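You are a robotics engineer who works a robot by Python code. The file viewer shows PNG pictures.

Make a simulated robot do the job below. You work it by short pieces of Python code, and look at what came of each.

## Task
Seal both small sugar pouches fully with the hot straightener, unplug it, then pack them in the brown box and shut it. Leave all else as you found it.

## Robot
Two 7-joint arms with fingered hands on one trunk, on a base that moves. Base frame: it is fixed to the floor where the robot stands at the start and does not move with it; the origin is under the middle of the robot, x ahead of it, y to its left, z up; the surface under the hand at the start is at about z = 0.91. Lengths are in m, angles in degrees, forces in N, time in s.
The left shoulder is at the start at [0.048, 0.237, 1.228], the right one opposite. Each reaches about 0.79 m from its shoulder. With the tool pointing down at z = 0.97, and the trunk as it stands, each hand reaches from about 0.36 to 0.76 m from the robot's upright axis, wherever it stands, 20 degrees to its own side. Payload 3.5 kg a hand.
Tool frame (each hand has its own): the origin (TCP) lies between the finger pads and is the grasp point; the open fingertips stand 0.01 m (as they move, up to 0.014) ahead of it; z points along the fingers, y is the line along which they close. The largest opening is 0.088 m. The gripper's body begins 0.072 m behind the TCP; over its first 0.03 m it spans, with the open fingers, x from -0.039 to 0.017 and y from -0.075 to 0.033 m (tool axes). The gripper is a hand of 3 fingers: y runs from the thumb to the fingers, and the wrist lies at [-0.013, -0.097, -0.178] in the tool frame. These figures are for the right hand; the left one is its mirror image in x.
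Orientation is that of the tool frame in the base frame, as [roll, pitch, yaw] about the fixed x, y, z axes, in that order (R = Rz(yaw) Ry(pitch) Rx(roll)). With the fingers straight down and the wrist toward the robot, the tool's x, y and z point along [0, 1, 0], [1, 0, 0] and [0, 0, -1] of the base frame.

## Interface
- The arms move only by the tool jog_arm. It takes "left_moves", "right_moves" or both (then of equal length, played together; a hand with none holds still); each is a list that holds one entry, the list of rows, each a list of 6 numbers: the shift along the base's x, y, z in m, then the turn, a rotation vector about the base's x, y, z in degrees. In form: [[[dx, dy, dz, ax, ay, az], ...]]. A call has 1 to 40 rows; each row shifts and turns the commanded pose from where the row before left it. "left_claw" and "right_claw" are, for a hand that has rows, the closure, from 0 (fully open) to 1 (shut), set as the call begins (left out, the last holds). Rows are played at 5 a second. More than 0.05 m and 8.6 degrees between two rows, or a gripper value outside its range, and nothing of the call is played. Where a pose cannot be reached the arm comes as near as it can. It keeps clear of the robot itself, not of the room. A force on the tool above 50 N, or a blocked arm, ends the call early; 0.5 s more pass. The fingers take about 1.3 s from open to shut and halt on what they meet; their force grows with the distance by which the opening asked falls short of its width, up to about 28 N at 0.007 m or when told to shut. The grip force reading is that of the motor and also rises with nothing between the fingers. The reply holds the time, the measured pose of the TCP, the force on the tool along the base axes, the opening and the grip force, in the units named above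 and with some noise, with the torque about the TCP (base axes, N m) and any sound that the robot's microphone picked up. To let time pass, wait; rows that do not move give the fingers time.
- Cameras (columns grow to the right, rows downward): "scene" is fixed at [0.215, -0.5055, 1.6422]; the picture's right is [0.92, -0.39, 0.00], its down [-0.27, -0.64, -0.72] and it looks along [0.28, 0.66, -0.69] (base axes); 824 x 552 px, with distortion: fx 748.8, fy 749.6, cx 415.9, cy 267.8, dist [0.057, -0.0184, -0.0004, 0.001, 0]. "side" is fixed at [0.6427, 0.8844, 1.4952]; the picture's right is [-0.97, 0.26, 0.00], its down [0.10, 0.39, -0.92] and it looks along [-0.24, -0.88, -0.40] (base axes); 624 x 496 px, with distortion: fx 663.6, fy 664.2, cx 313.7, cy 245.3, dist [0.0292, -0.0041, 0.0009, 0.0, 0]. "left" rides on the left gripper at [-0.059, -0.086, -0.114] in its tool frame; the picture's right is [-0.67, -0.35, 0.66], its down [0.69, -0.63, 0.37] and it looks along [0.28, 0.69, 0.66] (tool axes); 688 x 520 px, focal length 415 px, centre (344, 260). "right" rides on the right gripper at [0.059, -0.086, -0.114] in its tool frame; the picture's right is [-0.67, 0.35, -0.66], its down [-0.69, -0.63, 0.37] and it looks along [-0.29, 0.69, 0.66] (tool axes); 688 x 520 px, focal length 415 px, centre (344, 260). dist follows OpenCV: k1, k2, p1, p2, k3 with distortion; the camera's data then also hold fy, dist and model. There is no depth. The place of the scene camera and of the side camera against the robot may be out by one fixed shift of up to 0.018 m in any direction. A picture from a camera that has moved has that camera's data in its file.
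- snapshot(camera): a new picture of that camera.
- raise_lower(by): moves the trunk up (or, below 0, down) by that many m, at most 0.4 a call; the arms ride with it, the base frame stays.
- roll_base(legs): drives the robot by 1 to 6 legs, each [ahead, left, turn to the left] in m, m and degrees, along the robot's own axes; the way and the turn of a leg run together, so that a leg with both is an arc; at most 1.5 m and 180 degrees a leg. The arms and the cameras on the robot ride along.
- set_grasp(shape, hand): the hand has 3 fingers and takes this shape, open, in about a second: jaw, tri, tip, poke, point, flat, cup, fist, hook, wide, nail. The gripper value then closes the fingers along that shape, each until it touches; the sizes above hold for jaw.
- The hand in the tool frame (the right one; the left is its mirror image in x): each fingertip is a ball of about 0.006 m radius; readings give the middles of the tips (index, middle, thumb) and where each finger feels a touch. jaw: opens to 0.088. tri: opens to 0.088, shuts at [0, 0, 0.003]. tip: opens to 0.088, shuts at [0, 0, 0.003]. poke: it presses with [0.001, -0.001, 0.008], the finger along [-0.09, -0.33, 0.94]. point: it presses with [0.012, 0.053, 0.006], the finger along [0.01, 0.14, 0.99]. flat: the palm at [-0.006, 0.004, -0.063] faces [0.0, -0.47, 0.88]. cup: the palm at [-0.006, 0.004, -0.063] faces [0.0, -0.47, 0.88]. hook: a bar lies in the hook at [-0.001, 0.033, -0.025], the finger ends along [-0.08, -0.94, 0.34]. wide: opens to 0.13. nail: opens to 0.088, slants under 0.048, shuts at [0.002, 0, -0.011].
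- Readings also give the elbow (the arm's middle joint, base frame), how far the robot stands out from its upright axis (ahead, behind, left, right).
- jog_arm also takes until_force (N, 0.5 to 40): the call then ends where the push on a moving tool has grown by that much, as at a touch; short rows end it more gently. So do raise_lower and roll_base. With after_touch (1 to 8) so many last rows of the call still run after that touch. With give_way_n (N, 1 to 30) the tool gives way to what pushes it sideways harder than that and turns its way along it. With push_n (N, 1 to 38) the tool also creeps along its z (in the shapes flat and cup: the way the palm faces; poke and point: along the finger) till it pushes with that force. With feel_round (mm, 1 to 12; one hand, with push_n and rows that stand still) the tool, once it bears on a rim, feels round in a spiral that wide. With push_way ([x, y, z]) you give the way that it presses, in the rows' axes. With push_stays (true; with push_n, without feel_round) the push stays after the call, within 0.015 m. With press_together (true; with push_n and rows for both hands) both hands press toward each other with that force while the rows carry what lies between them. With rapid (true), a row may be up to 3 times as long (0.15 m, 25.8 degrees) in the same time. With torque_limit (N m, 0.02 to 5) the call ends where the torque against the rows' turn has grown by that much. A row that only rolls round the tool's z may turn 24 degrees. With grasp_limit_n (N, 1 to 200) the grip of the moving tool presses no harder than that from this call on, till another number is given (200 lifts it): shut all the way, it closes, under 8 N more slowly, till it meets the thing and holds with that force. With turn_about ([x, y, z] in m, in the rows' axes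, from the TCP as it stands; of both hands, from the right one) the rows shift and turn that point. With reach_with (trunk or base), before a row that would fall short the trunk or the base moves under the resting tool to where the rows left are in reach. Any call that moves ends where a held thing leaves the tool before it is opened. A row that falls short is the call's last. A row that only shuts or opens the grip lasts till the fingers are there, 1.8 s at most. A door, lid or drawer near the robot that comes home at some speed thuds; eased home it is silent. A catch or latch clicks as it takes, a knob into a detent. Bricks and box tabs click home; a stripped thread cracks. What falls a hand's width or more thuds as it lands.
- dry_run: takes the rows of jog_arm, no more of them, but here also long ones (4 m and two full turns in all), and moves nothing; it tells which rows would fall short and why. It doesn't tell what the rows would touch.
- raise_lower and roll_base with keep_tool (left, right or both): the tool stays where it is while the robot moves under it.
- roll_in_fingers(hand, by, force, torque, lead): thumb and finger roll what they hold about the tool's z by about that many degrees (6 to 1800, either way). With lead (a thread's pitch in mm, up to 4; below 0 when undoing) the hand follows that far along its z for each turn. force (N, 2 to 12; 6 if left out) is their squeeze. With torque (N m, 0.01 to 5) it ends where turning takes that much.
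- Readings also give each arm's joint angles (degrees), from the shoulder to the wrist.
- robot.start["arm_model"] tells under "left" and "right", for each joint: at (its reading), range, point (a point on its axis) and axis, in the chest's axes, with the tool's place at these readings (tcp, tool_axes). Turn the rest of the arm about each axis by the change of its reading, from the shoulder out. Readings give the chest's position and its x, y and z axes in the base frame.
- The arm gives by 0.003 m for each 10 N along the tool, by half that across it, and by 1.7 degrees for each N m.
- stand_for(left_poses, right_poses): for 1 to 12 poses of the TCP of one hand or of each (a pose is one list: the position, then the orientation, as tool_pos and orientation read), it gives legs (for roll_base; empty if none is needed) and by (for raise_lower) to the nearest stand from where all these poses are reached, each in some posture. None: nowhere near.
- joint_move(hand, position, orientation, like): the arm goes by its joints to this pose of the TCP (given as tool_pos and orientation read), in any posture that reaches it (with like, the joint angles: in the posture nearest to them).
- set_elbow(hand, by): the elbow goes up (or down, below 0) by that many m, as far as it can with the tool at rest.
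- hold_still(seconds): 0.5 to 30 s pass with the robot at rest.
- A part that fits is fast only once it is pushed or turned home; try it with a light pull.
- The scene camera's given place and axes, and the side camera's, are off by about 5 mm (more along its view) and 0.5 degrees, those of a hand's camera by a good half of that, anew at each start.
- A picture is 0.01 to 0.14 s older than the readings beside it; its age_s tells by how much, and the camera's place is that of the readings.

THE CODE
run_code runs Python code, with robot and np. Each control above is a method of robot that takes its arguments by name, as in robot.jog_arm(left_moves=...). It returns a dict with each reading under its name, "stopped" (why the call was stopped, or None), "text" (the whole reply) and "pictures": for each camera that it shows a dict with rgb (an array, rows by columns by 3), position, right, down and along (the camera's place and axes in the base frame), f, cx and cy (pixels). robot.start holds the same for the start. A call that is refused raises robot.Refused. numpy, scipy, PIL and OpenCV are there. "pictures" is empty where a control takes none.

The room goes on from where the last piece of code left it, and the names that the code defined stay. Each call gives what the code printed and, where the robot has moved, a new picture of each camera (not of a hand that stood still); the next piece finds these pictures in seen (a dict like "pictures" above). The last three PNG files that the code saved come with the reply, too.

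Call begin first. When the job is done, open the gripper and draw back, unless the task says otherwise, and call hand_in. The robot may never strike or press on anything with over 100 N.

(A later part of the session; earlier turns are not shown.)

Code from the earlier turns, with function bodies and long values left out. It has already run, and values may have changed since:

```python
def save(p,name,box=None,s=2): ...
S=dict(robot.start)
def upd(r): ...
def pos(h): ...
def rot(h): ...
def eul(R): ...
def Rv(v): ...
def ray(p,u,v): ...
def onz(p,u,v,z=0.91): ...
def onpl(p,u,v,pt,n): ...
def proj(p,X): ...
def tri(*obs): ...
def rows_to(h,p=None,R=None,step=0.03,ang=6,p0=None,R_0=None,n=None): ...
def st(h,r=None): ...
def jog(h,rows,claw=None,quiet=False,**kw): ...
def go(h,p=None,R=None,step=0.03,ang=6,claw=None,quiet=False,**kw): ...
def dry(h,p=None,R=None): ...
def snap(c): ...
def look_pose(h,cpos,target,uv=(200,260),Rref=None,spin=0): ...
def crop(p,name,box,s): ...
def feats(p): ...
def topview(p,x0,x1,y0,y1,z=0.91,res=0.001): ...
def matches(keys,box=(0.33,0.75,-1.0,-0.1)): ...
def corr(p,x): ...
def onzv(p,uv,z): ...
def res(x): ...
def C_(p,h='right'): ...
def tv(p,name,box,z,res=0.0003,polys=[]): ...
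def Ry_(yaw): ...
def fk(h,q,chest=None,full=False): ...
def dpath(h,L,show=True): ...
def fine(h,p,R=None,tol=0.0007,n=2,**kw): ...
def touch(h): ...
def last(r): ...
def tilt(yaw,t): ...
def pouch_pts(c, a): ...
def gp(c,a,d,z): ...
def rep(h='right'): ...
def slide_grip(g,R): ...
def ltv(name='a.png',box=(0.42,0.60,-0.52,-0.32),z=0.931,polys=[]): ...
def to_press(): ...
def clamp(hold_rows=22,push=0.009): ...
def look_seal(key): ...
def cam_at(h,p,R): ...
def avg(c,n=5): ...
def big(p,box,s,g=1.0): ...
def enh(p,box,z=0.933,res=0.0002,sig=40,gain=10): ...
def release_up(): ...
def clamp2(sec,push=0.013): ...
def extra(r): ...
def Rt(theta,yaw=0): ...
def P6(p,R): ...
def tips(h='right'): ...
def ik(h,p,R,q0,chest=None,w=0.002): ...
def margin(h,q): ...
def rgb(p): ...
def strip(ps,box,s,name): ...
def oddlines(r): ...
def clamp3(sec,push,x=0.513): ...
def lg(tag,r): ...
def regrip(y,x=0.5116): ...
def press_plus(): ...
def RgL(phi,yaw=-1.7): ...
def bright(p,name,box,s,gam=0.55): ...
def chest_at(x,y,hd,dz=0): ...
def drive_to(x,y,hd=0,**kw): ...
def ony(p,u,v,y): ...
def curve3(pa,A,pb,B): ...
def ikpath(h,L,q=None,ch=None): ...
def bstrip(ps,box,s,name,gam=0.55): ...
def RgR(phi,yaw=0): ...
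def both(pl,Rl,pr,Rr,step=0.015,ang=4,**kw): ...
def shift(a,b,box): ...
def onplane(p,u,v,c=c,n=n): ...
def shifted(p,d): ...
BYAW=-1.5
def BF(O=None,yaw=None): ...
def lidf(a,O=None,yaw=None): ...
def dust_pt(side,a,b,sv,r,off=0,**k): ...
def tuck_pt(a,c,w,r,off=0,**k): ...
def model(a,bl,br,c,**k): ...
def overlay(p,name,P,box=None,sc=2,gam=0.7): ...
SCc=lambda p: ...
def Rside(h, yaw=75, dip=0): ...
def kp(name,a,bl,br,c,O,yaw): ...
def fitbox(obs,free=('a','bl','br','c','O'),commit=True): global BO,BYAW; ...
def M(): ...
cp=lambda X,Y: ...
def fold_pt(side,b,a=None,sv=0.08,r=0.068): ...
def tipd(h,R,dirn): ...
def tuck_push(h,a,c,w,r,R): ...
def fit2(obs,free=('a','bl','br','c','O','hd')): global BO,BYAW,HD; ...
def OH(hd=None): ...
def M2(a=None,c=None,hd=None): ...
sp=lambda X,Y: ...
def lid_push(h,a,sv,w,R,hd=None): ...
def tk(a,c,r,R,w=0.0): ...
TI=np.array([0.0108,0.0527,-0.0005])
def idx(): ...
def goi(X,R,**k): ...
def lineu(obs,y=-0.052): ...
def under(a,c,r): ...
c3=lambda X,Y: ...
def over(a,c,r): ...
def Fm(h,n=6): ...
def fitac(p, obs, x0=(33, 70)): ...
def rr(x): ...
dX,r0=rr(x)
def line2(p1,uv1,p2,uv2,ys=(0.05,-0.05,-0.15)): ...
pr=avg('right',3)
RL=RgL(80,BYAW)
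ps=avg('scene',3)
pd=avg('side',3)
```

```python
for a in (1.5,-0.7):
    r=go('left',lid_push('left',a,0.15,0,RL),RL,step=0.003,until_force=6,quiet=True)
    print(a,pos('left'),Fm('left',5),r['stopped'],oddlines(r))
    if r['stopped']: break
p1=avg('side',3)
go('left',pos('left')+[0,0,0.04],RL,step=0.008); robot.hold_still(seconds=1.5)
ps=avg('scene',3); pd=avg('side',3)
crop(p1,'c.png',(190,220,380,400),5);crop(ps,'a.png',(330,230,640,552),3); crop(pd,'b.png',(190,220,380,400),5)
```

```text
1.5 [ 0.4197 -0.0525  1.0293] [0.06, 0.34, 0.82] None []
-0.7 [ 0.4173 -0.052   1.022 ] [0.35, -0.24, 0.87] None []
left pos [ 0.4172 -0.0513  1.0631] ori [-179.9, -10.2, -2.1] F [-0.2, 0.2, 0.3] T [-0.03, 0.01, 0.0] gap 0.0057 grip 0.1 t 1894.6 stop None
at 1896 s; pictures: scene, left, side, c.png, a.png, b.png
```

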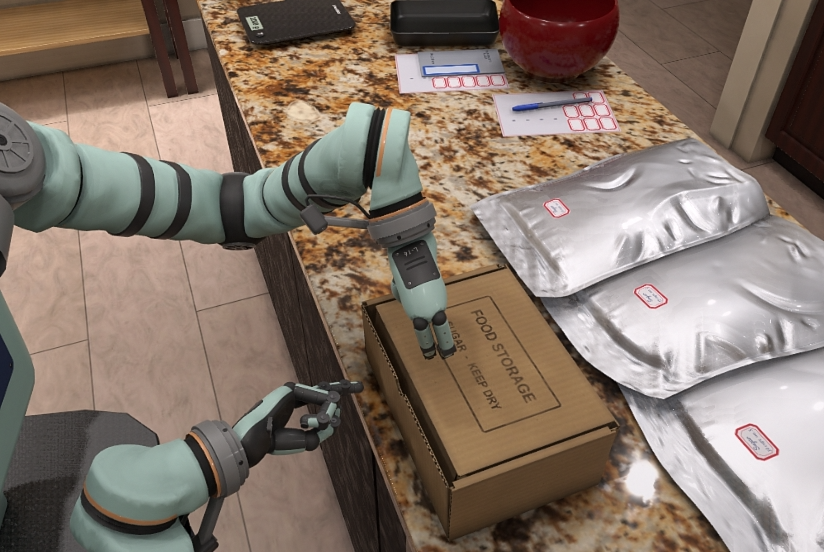

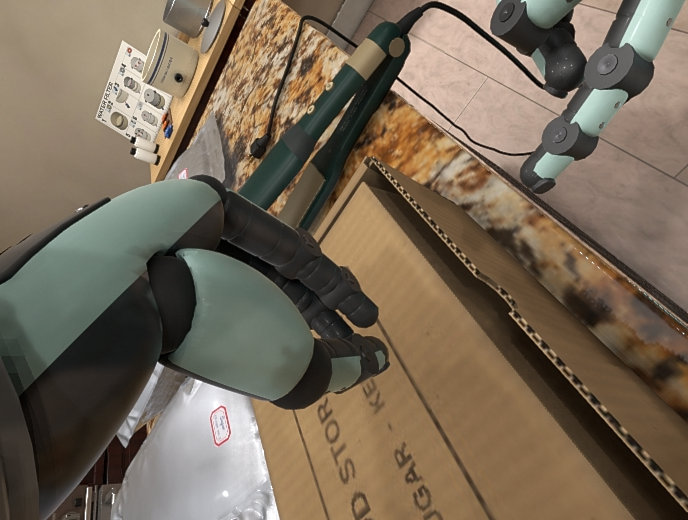

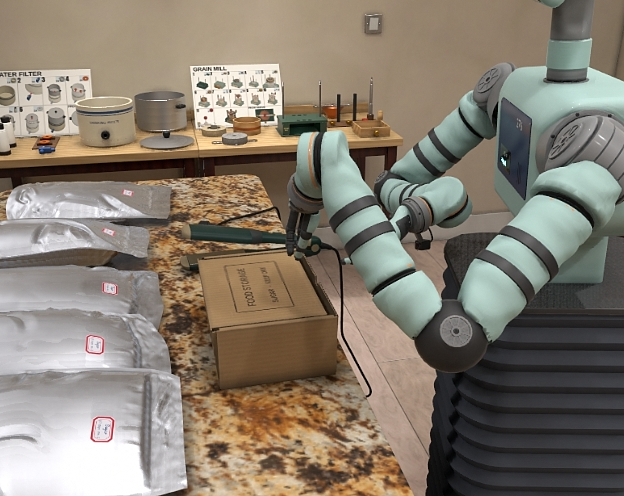

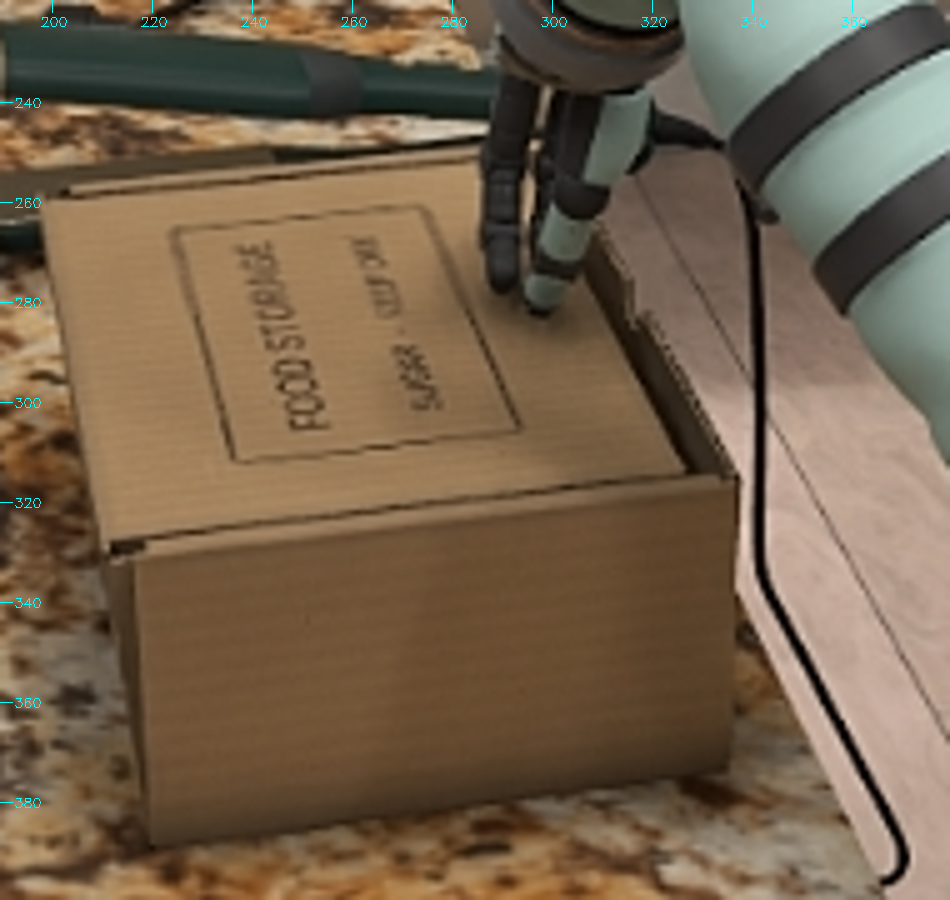

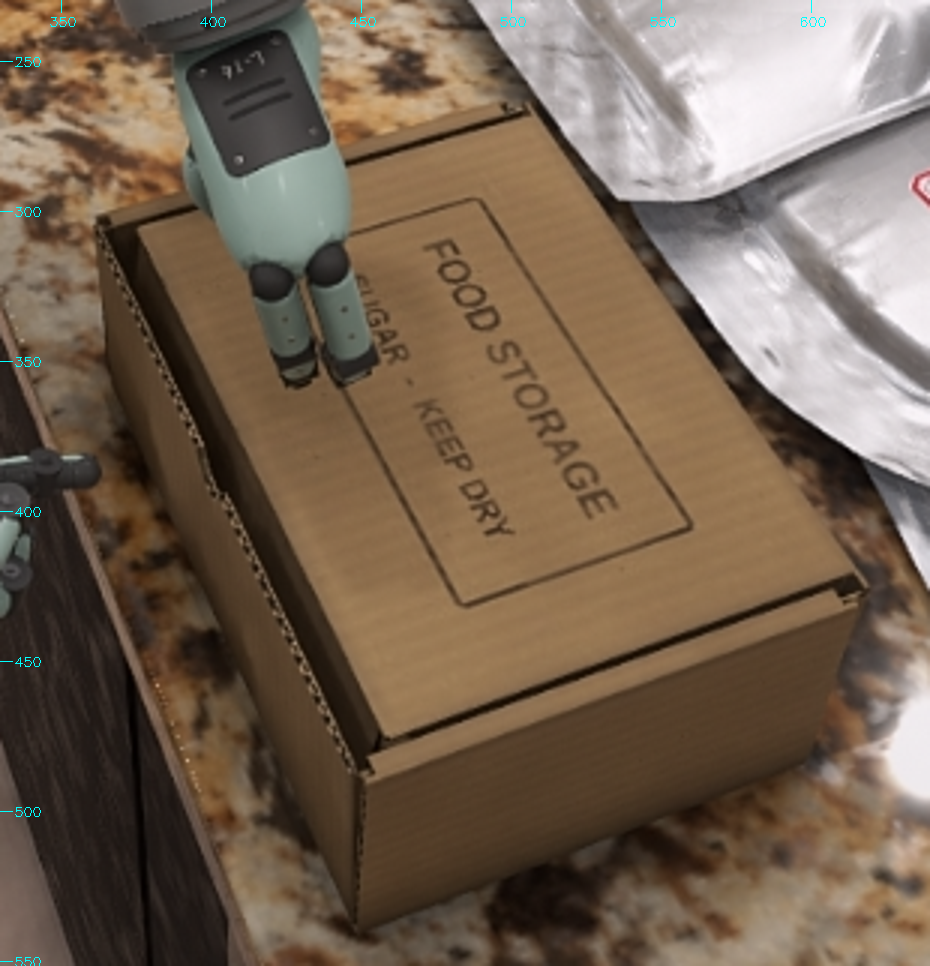

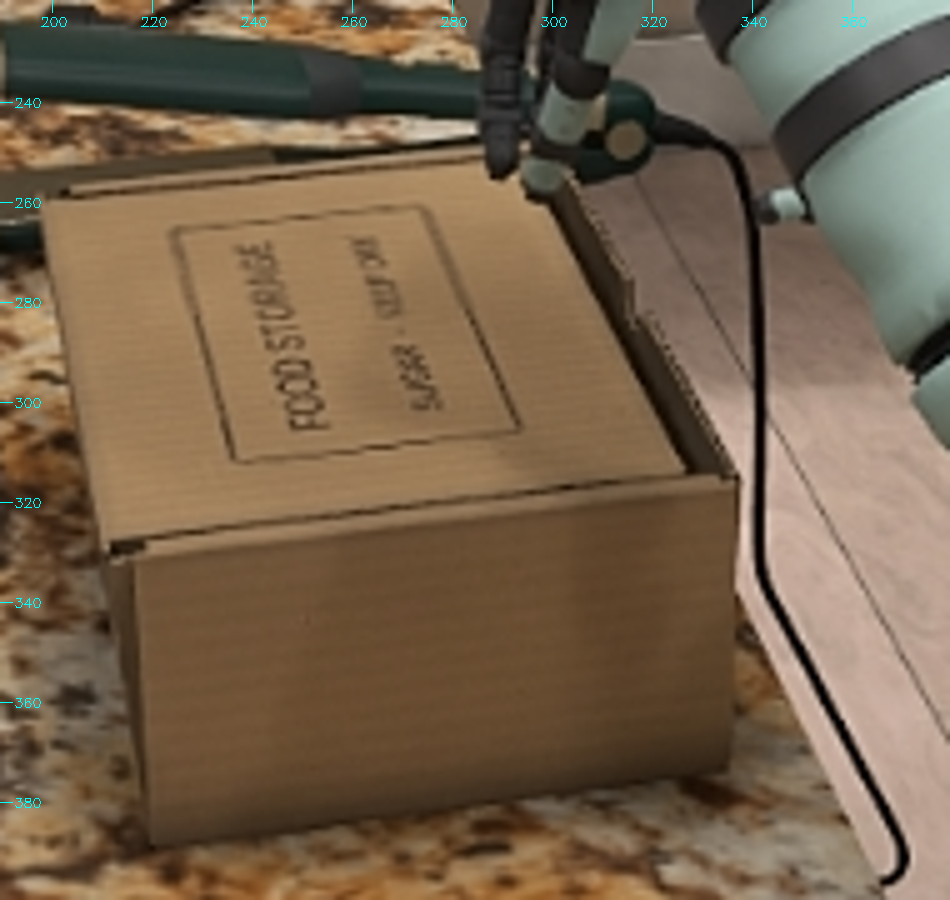

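```python
Rg=RgR(14,-22)
dpath('right',[(np.array([0.335,-0.055,0.978])-Rg@TI,Rg),(np.array([0.369,-0.055,0.978])-Rg@TI,Rg)])
goi((0.335,-0.055,0.978),Rg,step=0.015,until_force=4)
goi((0.369,-0.055,0.978),Rg,step=0.004,until_force=2); print(idx(),Fm('right'))
go('left',[0.594,-0.052,1.063],RgL(84),step=0.025)
go('left',[0.592,-0.052,1.002],RgL(84),step=0.01,until_force=2.5); print(Fm('left'))
ps=avg('scene',2); pd=avg('side',2)
crop(ps,'a.png',(300,230,640,552),3); crop(pd,'b.png',(170,220,380,400),5)
```

```text
2 every row is in reach
right pos [ 0.3184 -0.1048  0.9883] ori [-179.8, 76.3, 158.1] F [-0.3, 0.2, -0.4] T [-0.04, -0.01, -0.03] gap 0.0 grip 0.1 t 1898.8 stop None
right pos [ 0.3501 -0.1045  0.9877] ori [179.8, 75.7, 157.7] F [-0.1, -0.3, -1.4] T [0.01, 0.02, -0.01] gap 0.0 grip 0.1 t 1901.0 stop None
[ 0.3675 -0.0552  0.9762] [-0.03, 0.11, -0.04]
left pos [ 0.5951 -0.0523  1.063 ] ori [179.7, -6.2, -1.9] F [-0.2, 1.4, -0.5] T [0.01, -0.02, 0.01] gap 0.0057 grip 0.1 t 1904.4 stop None
left pos [ 0.5921 -0.0517  1.0027] ori [-179.8, -6.0, -1.5] F [-0.3, 0.3, -0.7] T [0.0, 0.0, -0.02] gap 0.0057 grip 0.1 t 1907.3 stop None
[-0.19, -0.05, 0.15]
at 1909 s; pictures: scene, right, left, side, a.png, b.png
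```

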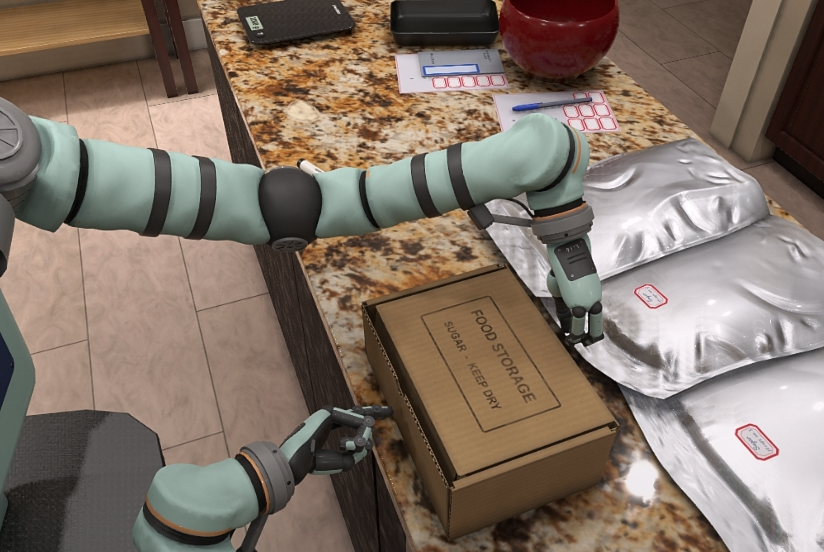

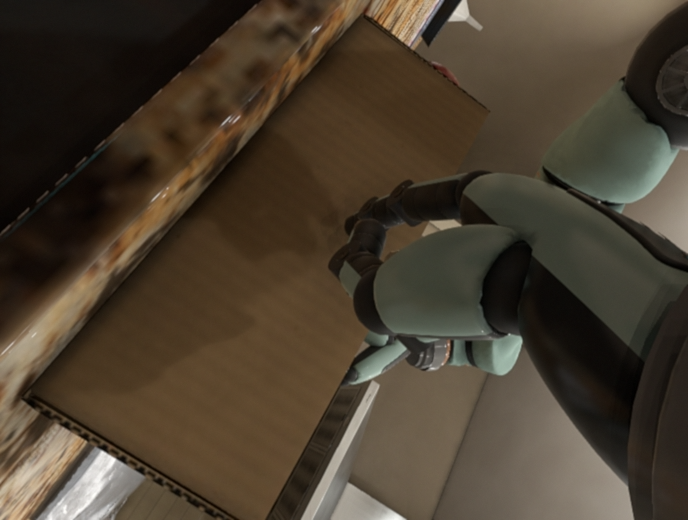

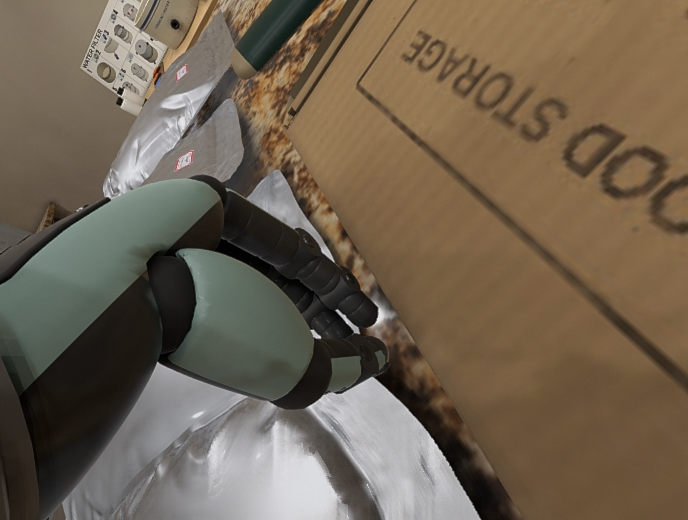

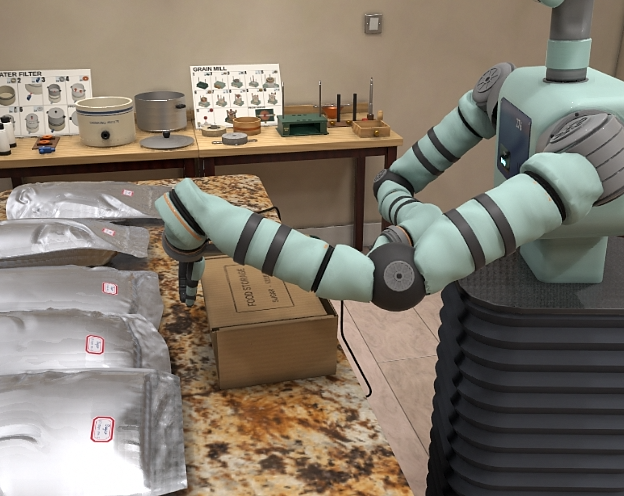

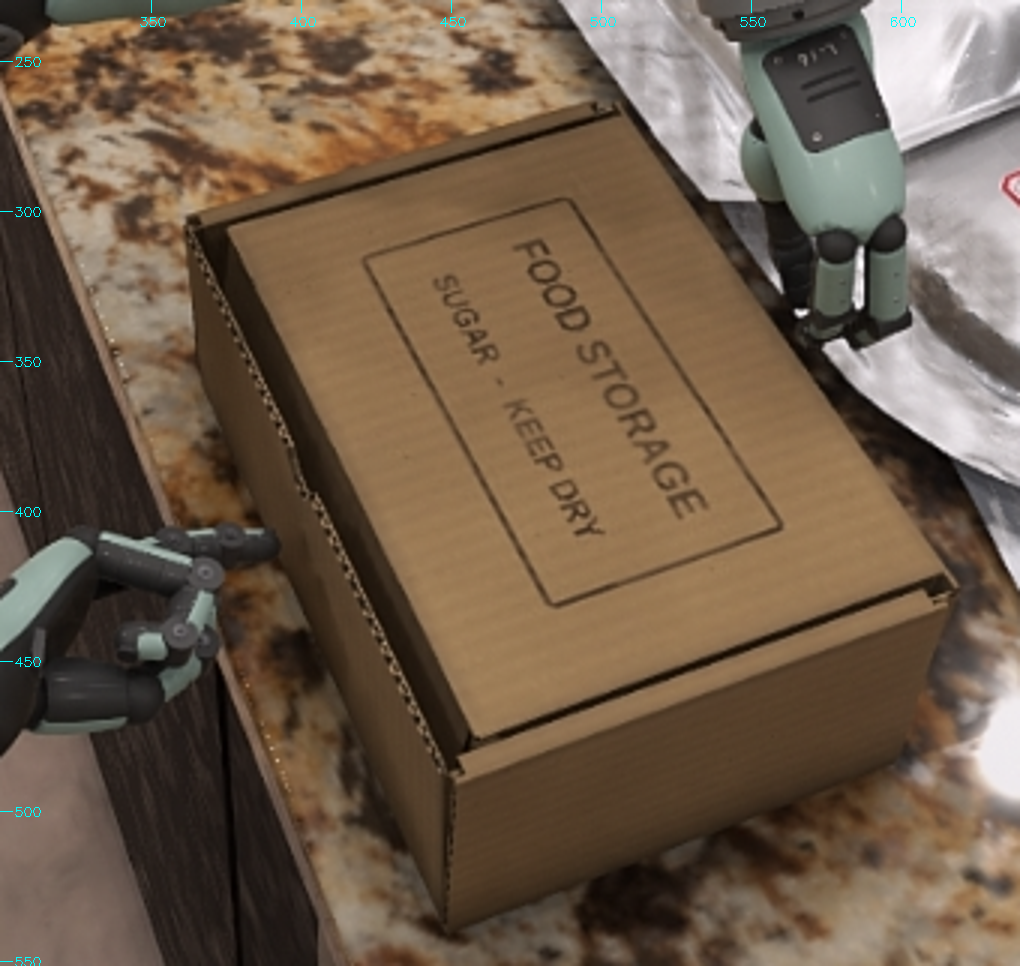

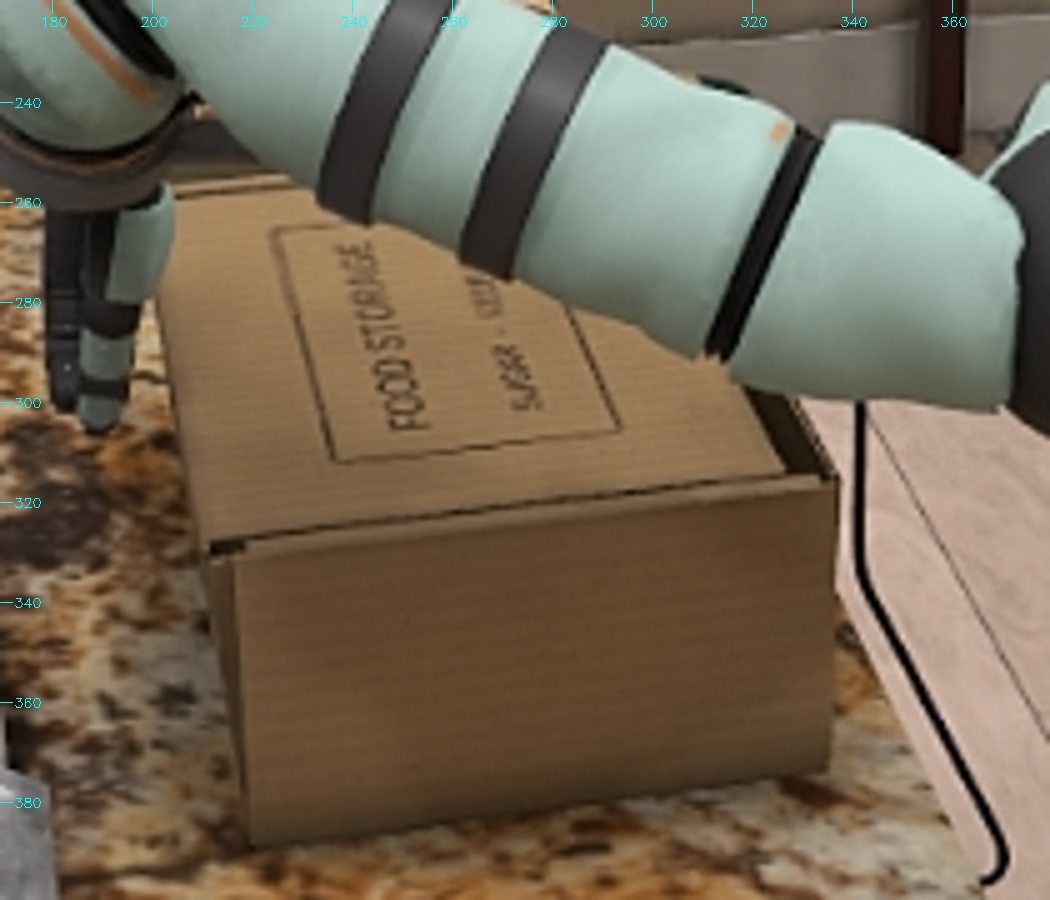

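```python
for x in (0.583,0.578,0.574,0.570,0.567,0.564,0.561,0.558):
    r=go('left',[x,-0.052,1.002],RgL(84),step=0.002,until_force=6,quiet=True)
    F=Fm('left',5); print(x,pos('left'),F,S['right_mean force'],r['stopped'],oddlines(r))
    if r['stopped'] or F[0]>4.5: break
ps=avg('scene',2); pd=avg('side',2)
crop(ps,'a.png',(300,230,640,552),3); crop(pd,'b.png',(170,220,380,400),5)
```

```text
0.583 [ 0.5825 -0.0514  1.0025] [0.55, -0.05, -0.11] [0.06, 0.14, -0.14] None []
0.578 [ 0.5779 -0.0523  1.0012] [3.14, -0.09, 1.39] [0.13, 0.08, -0.02] None []
0.574 [ 0.5733 -0.0517  1.0016] [2.01, 0.19, 0.11] [0.34, -0.07, -0.31] None []
0.57 [ 0.5716 -0.0522  1.0009] [2.25, -0.48, 0.61] [0.13, -0.16, -0.2] None []
0.567 [ 0.5662 -0.0524  1.0008] [3.49, -0.25, 0.15] [-1.75, -0.21, -0.53] None []
0.564 [ 0.5653 -0.0519  1.0038] [4.03, -0.74, 0.15] [-2.12, 0.42, 0.78] None []
0.561 [ 0.5604 -0.0522  1.002 ] [7.25, 0.06, 2.13] [-3.79, 0.26, 0.79] None []
at 1924 s; pictures: scene, left, side, a.png, b.png
```

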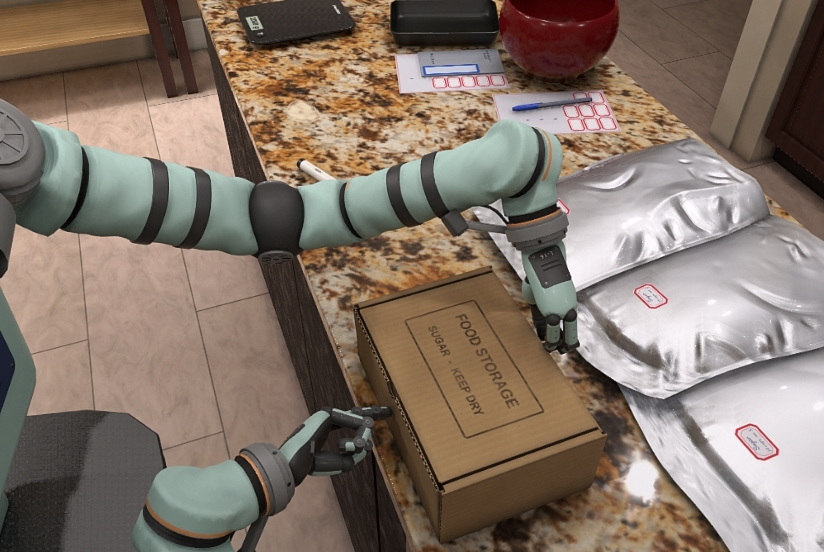

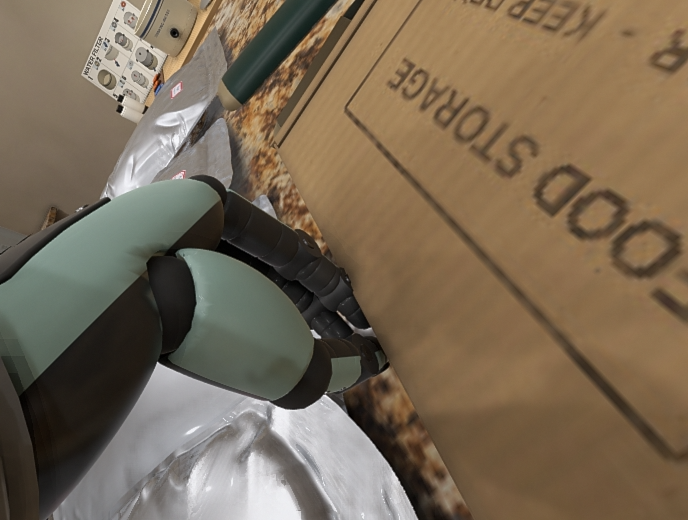

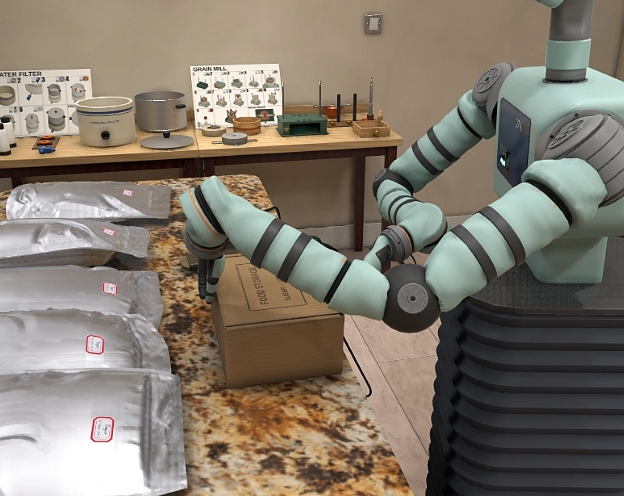

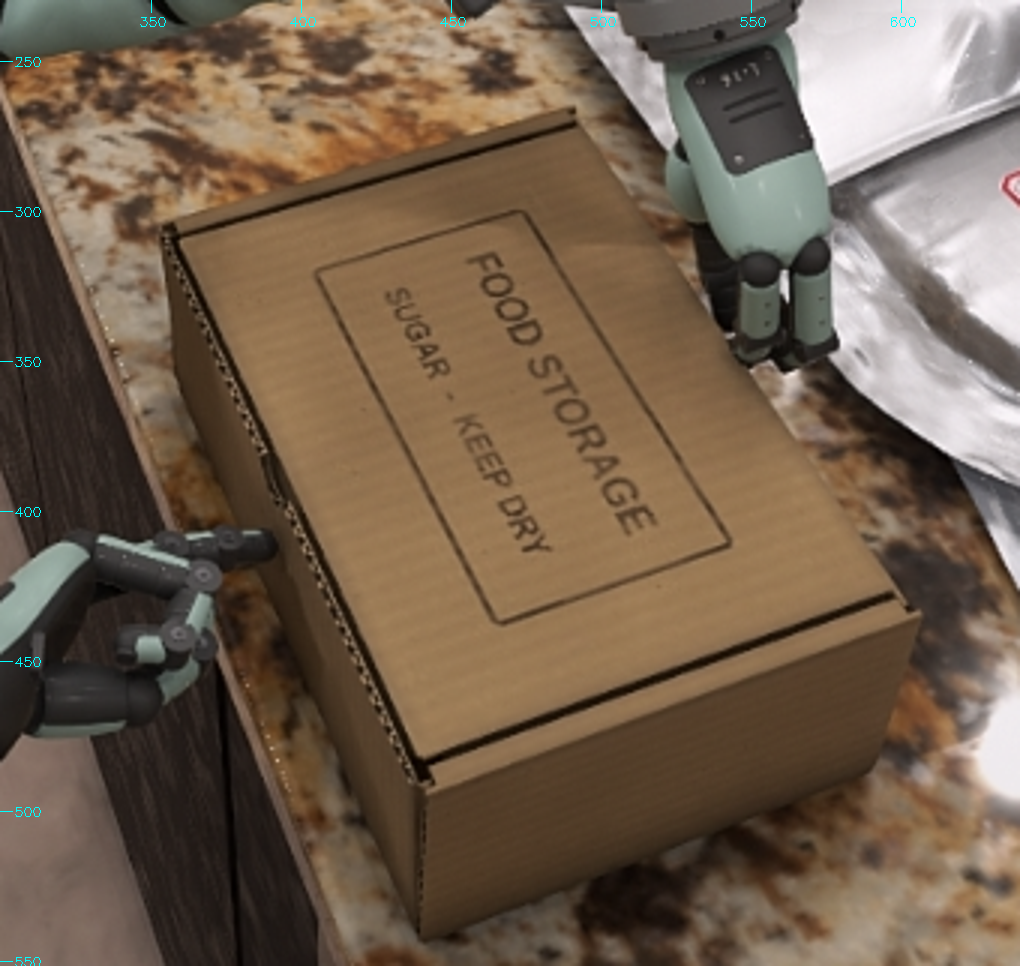

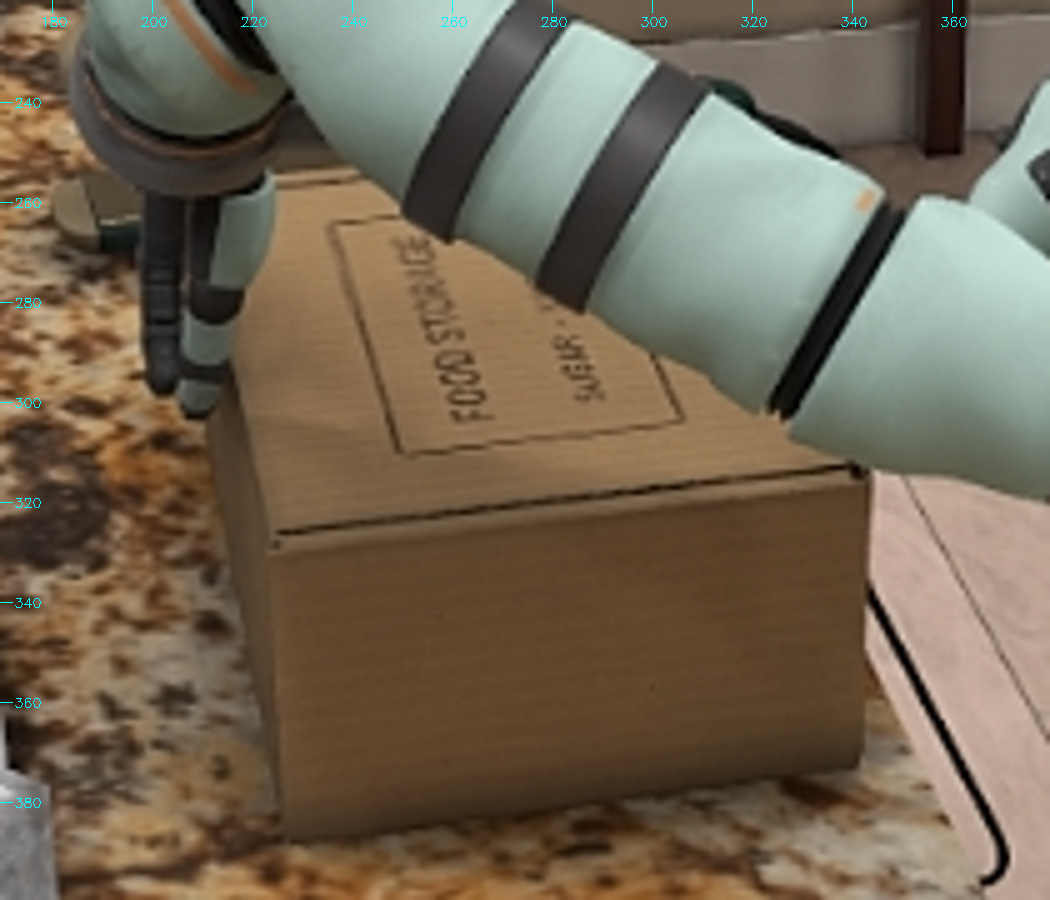

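```python
go('left',[0.585,-0.052,1.003],RgL(84),step=0.002)
go('left',[0.588,-0.052,1.09],RgL(84),step=0.02)
goi((0.33,-0.055,0.985),Rg,step=0.008)
r=robot.hold_still(seconds=2); upd(r); print(oddlines(r))
ps=avg('scene',3); pd=avg('side',3)
crop(ps,'a.png',(300,230,640,552),3); crop(pd,'b.png',(170,220,380,400),5)
```

```text
left pos [ 0.5845 -0.0515  1.0037] ori [-179.9, -6.0, -2.2] F [0.2, 0.0, -1.4] T [-0.04, -0.02, 0.02] gap 0.0054 grip 0.0 t 1927.2 stop None
left pos [ 0.5894 -0.0515  1.0902] ori [179.9, -6.2, -1.8] F [0.4, 0.2, 0.3] T [0.0, 0.01, 0.02] gap 0.0054 grip 0.0 t 1928.6 stop None
right pos [ 0.3143 -0.1042  0.9959] ori [-179.5, 76.1, 158.1] F [0.2, 0.3, -0.2] T [-0.01, 0.04, -0.02] gap 0.0 grip 0.1 t 1930.1 stop None
[]
at 1932 s; pictures: scene, right, left, side, a.png, b.png
```

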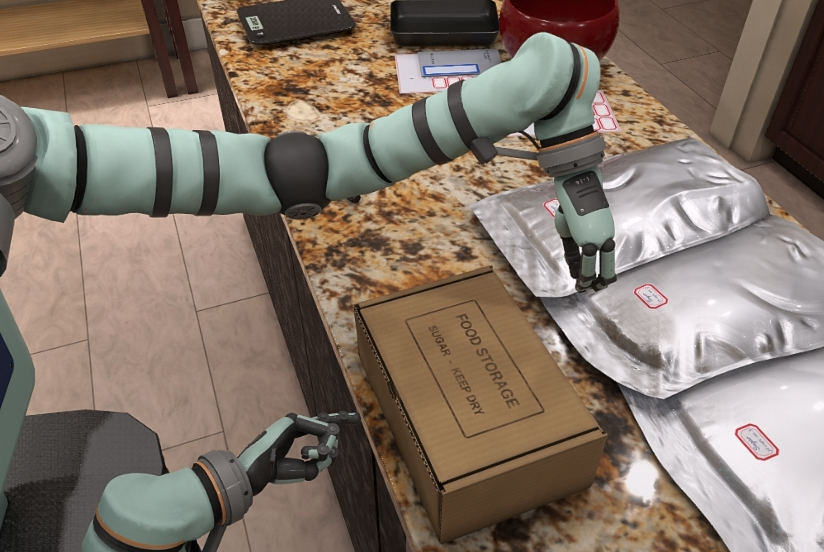

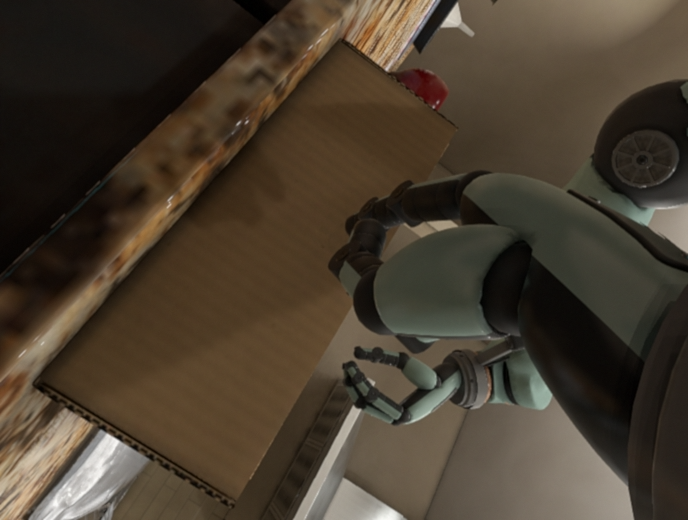

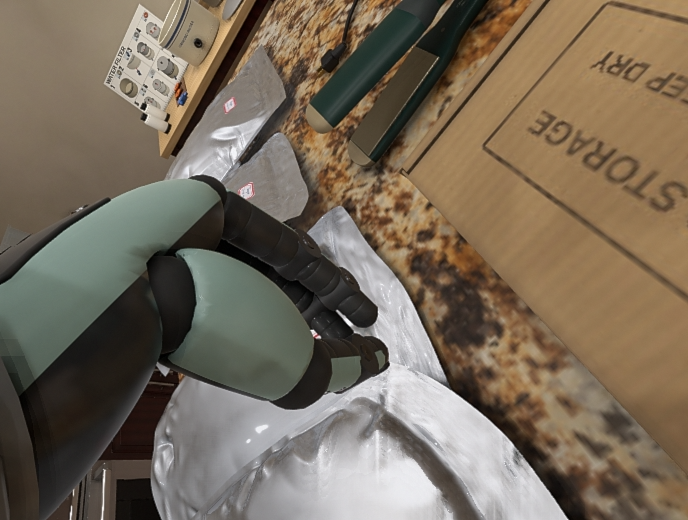

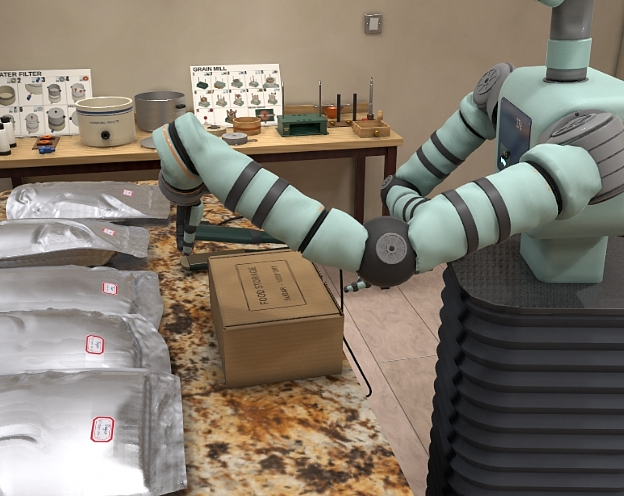

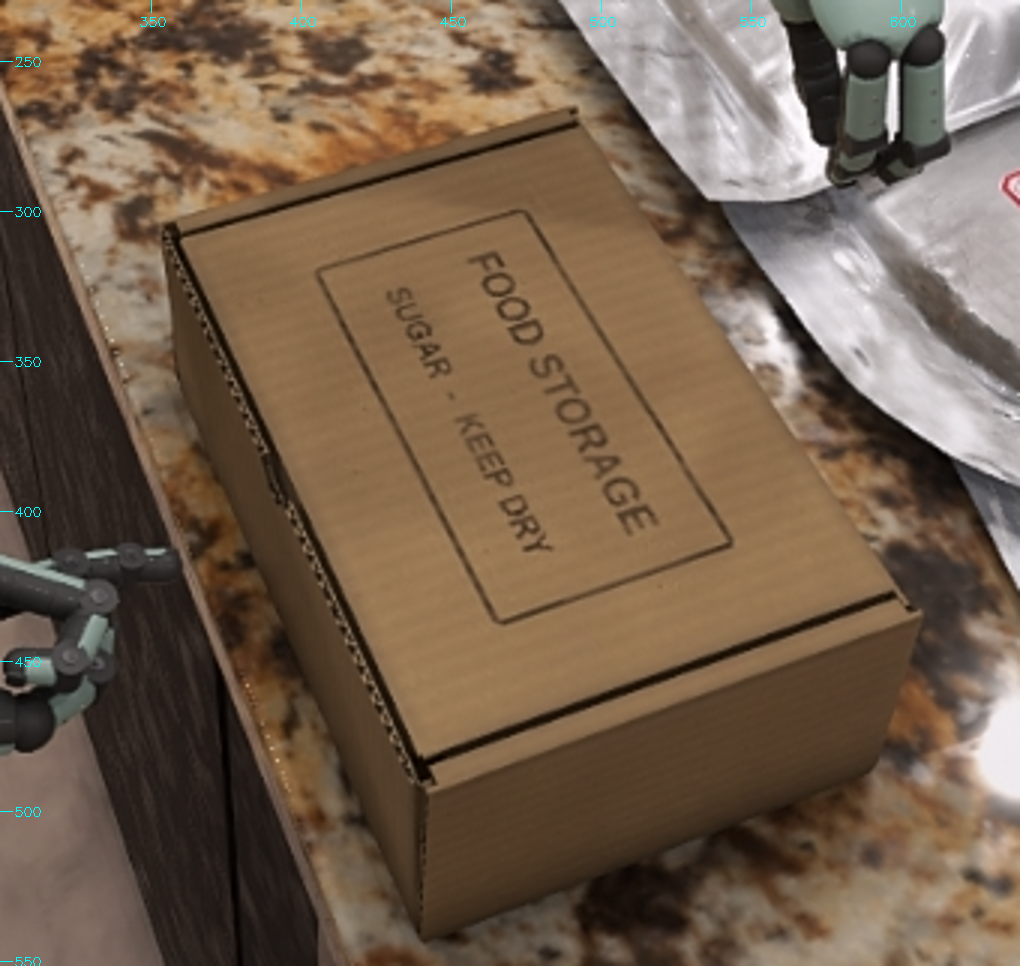

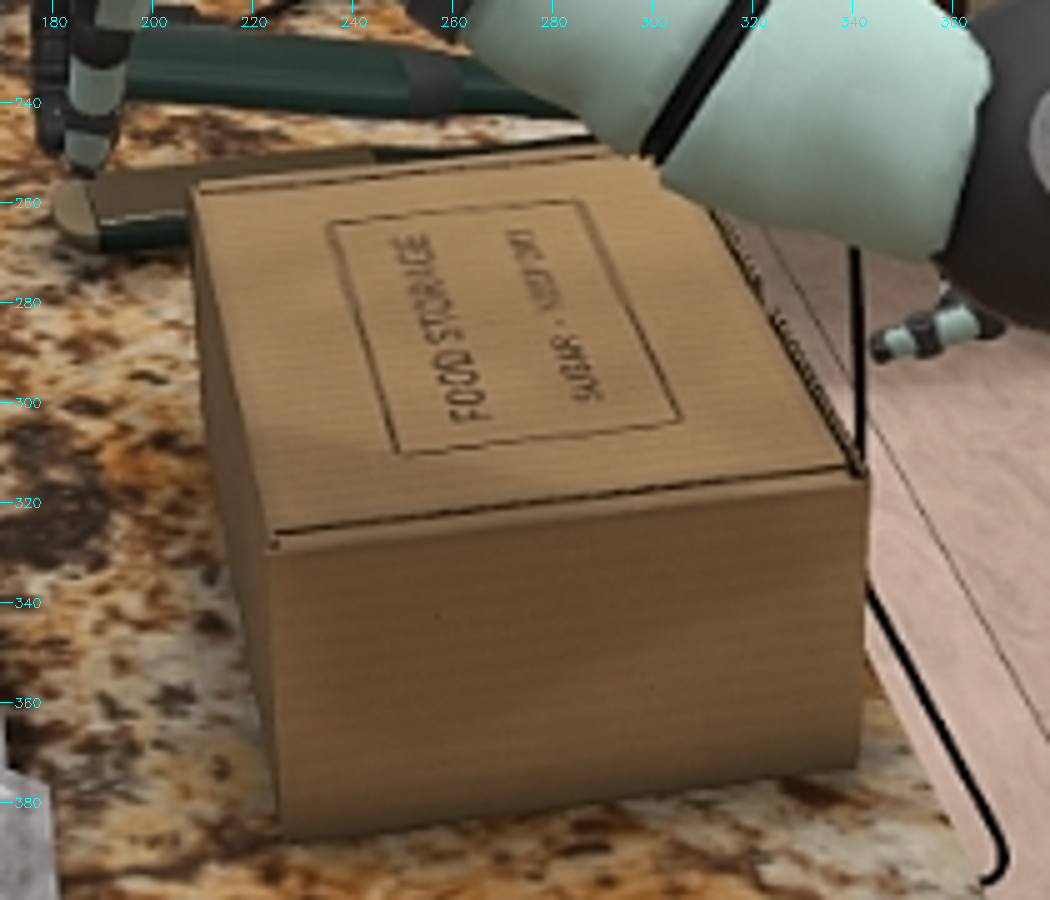

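```python
go('right',pos('right')+[-0.02,0,0.06],None,step=0.02)
go('left',[0.403,-0.052,1.06],RL,step=0.03)
go('left',[0.403,-0.052,1.03],RL,step=0.005,until_force=4); print(Fm('left',5))
for z in (1.025,1.022,1.020):
    r=go('left',[0.403,-0.052,z],RL,step=0.002,until_force=4,quiet=True); print(pos('left'),Fm('left',5),r['stopped'],oddlines(r))
    if r['stopped']: break
go('left',[0.403,-0.052,1.10],RL,step=0.015)
go('left',[0.40,0.12,1.16],RL,step=0.03)
ps=avg('scene',3); pd=avg('side',3)
crop(ps,'a.png',(300,230,640,552),3); crop(pd,'b.png',(170,220,380,400),5)
```

```text
right pos [ 0.2932 -0.1053  1.055 ] ori [179.7, 75.8, 157.5] F [-0.2, 0.0, 0.2] T [-0.01, 0.03, -0.01] gap 0.0 grip 0.1 t 1933.2 stop None
left pos [ 0.3993 -0.053   1.0603] ori [-180.0, -10.2, -1.5] F [0.5, 1.0, -0.9] T [-0.03, 0.0, -0.03] gap 0.0054 grip 0.1 t 1935.1 stop None
left pos [ 0.4041 -0.054   1.031 ] ori [179.9, -9.8, -2.0] F [0.2, -0.6, 0.1] T [-0.01, 0.04, 0.03] gap 0.0054 grip 0.1 t 1936.8 stop None
[-0.08, -0.07, 0.25]
[ 0.4036 -0.0501  1.0241] [-0.33, 0.22, -0.03] None []
[ 0.4029 -0.0517  1.0228] [-0.13, 0.0, -0.14] None []
[ 0.4025 -0.0526  1.0197] [-0.07, 0.02, 0.22] None []
left pos [ 0.4023 -0.0522  1.1007] ori [180.0, -9.9, -2.0] F [0.1, 0.0, -0.7] T [0.05, 0.01, 0.01] gap 0.0054 grip 0.0 t 1946.1 stop None
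left pos [0.4027 0.1221 1.1582] ori [-179.9, -10.2, -2.1] F [1.0, -0.6, -0.6] T [-0.02, 0.0, -0.01] gap 0.0054 grip 0.1 t 1948.1 stop None
at 1948 s; pictures: scene, right, left, side, a.png, b.png
```

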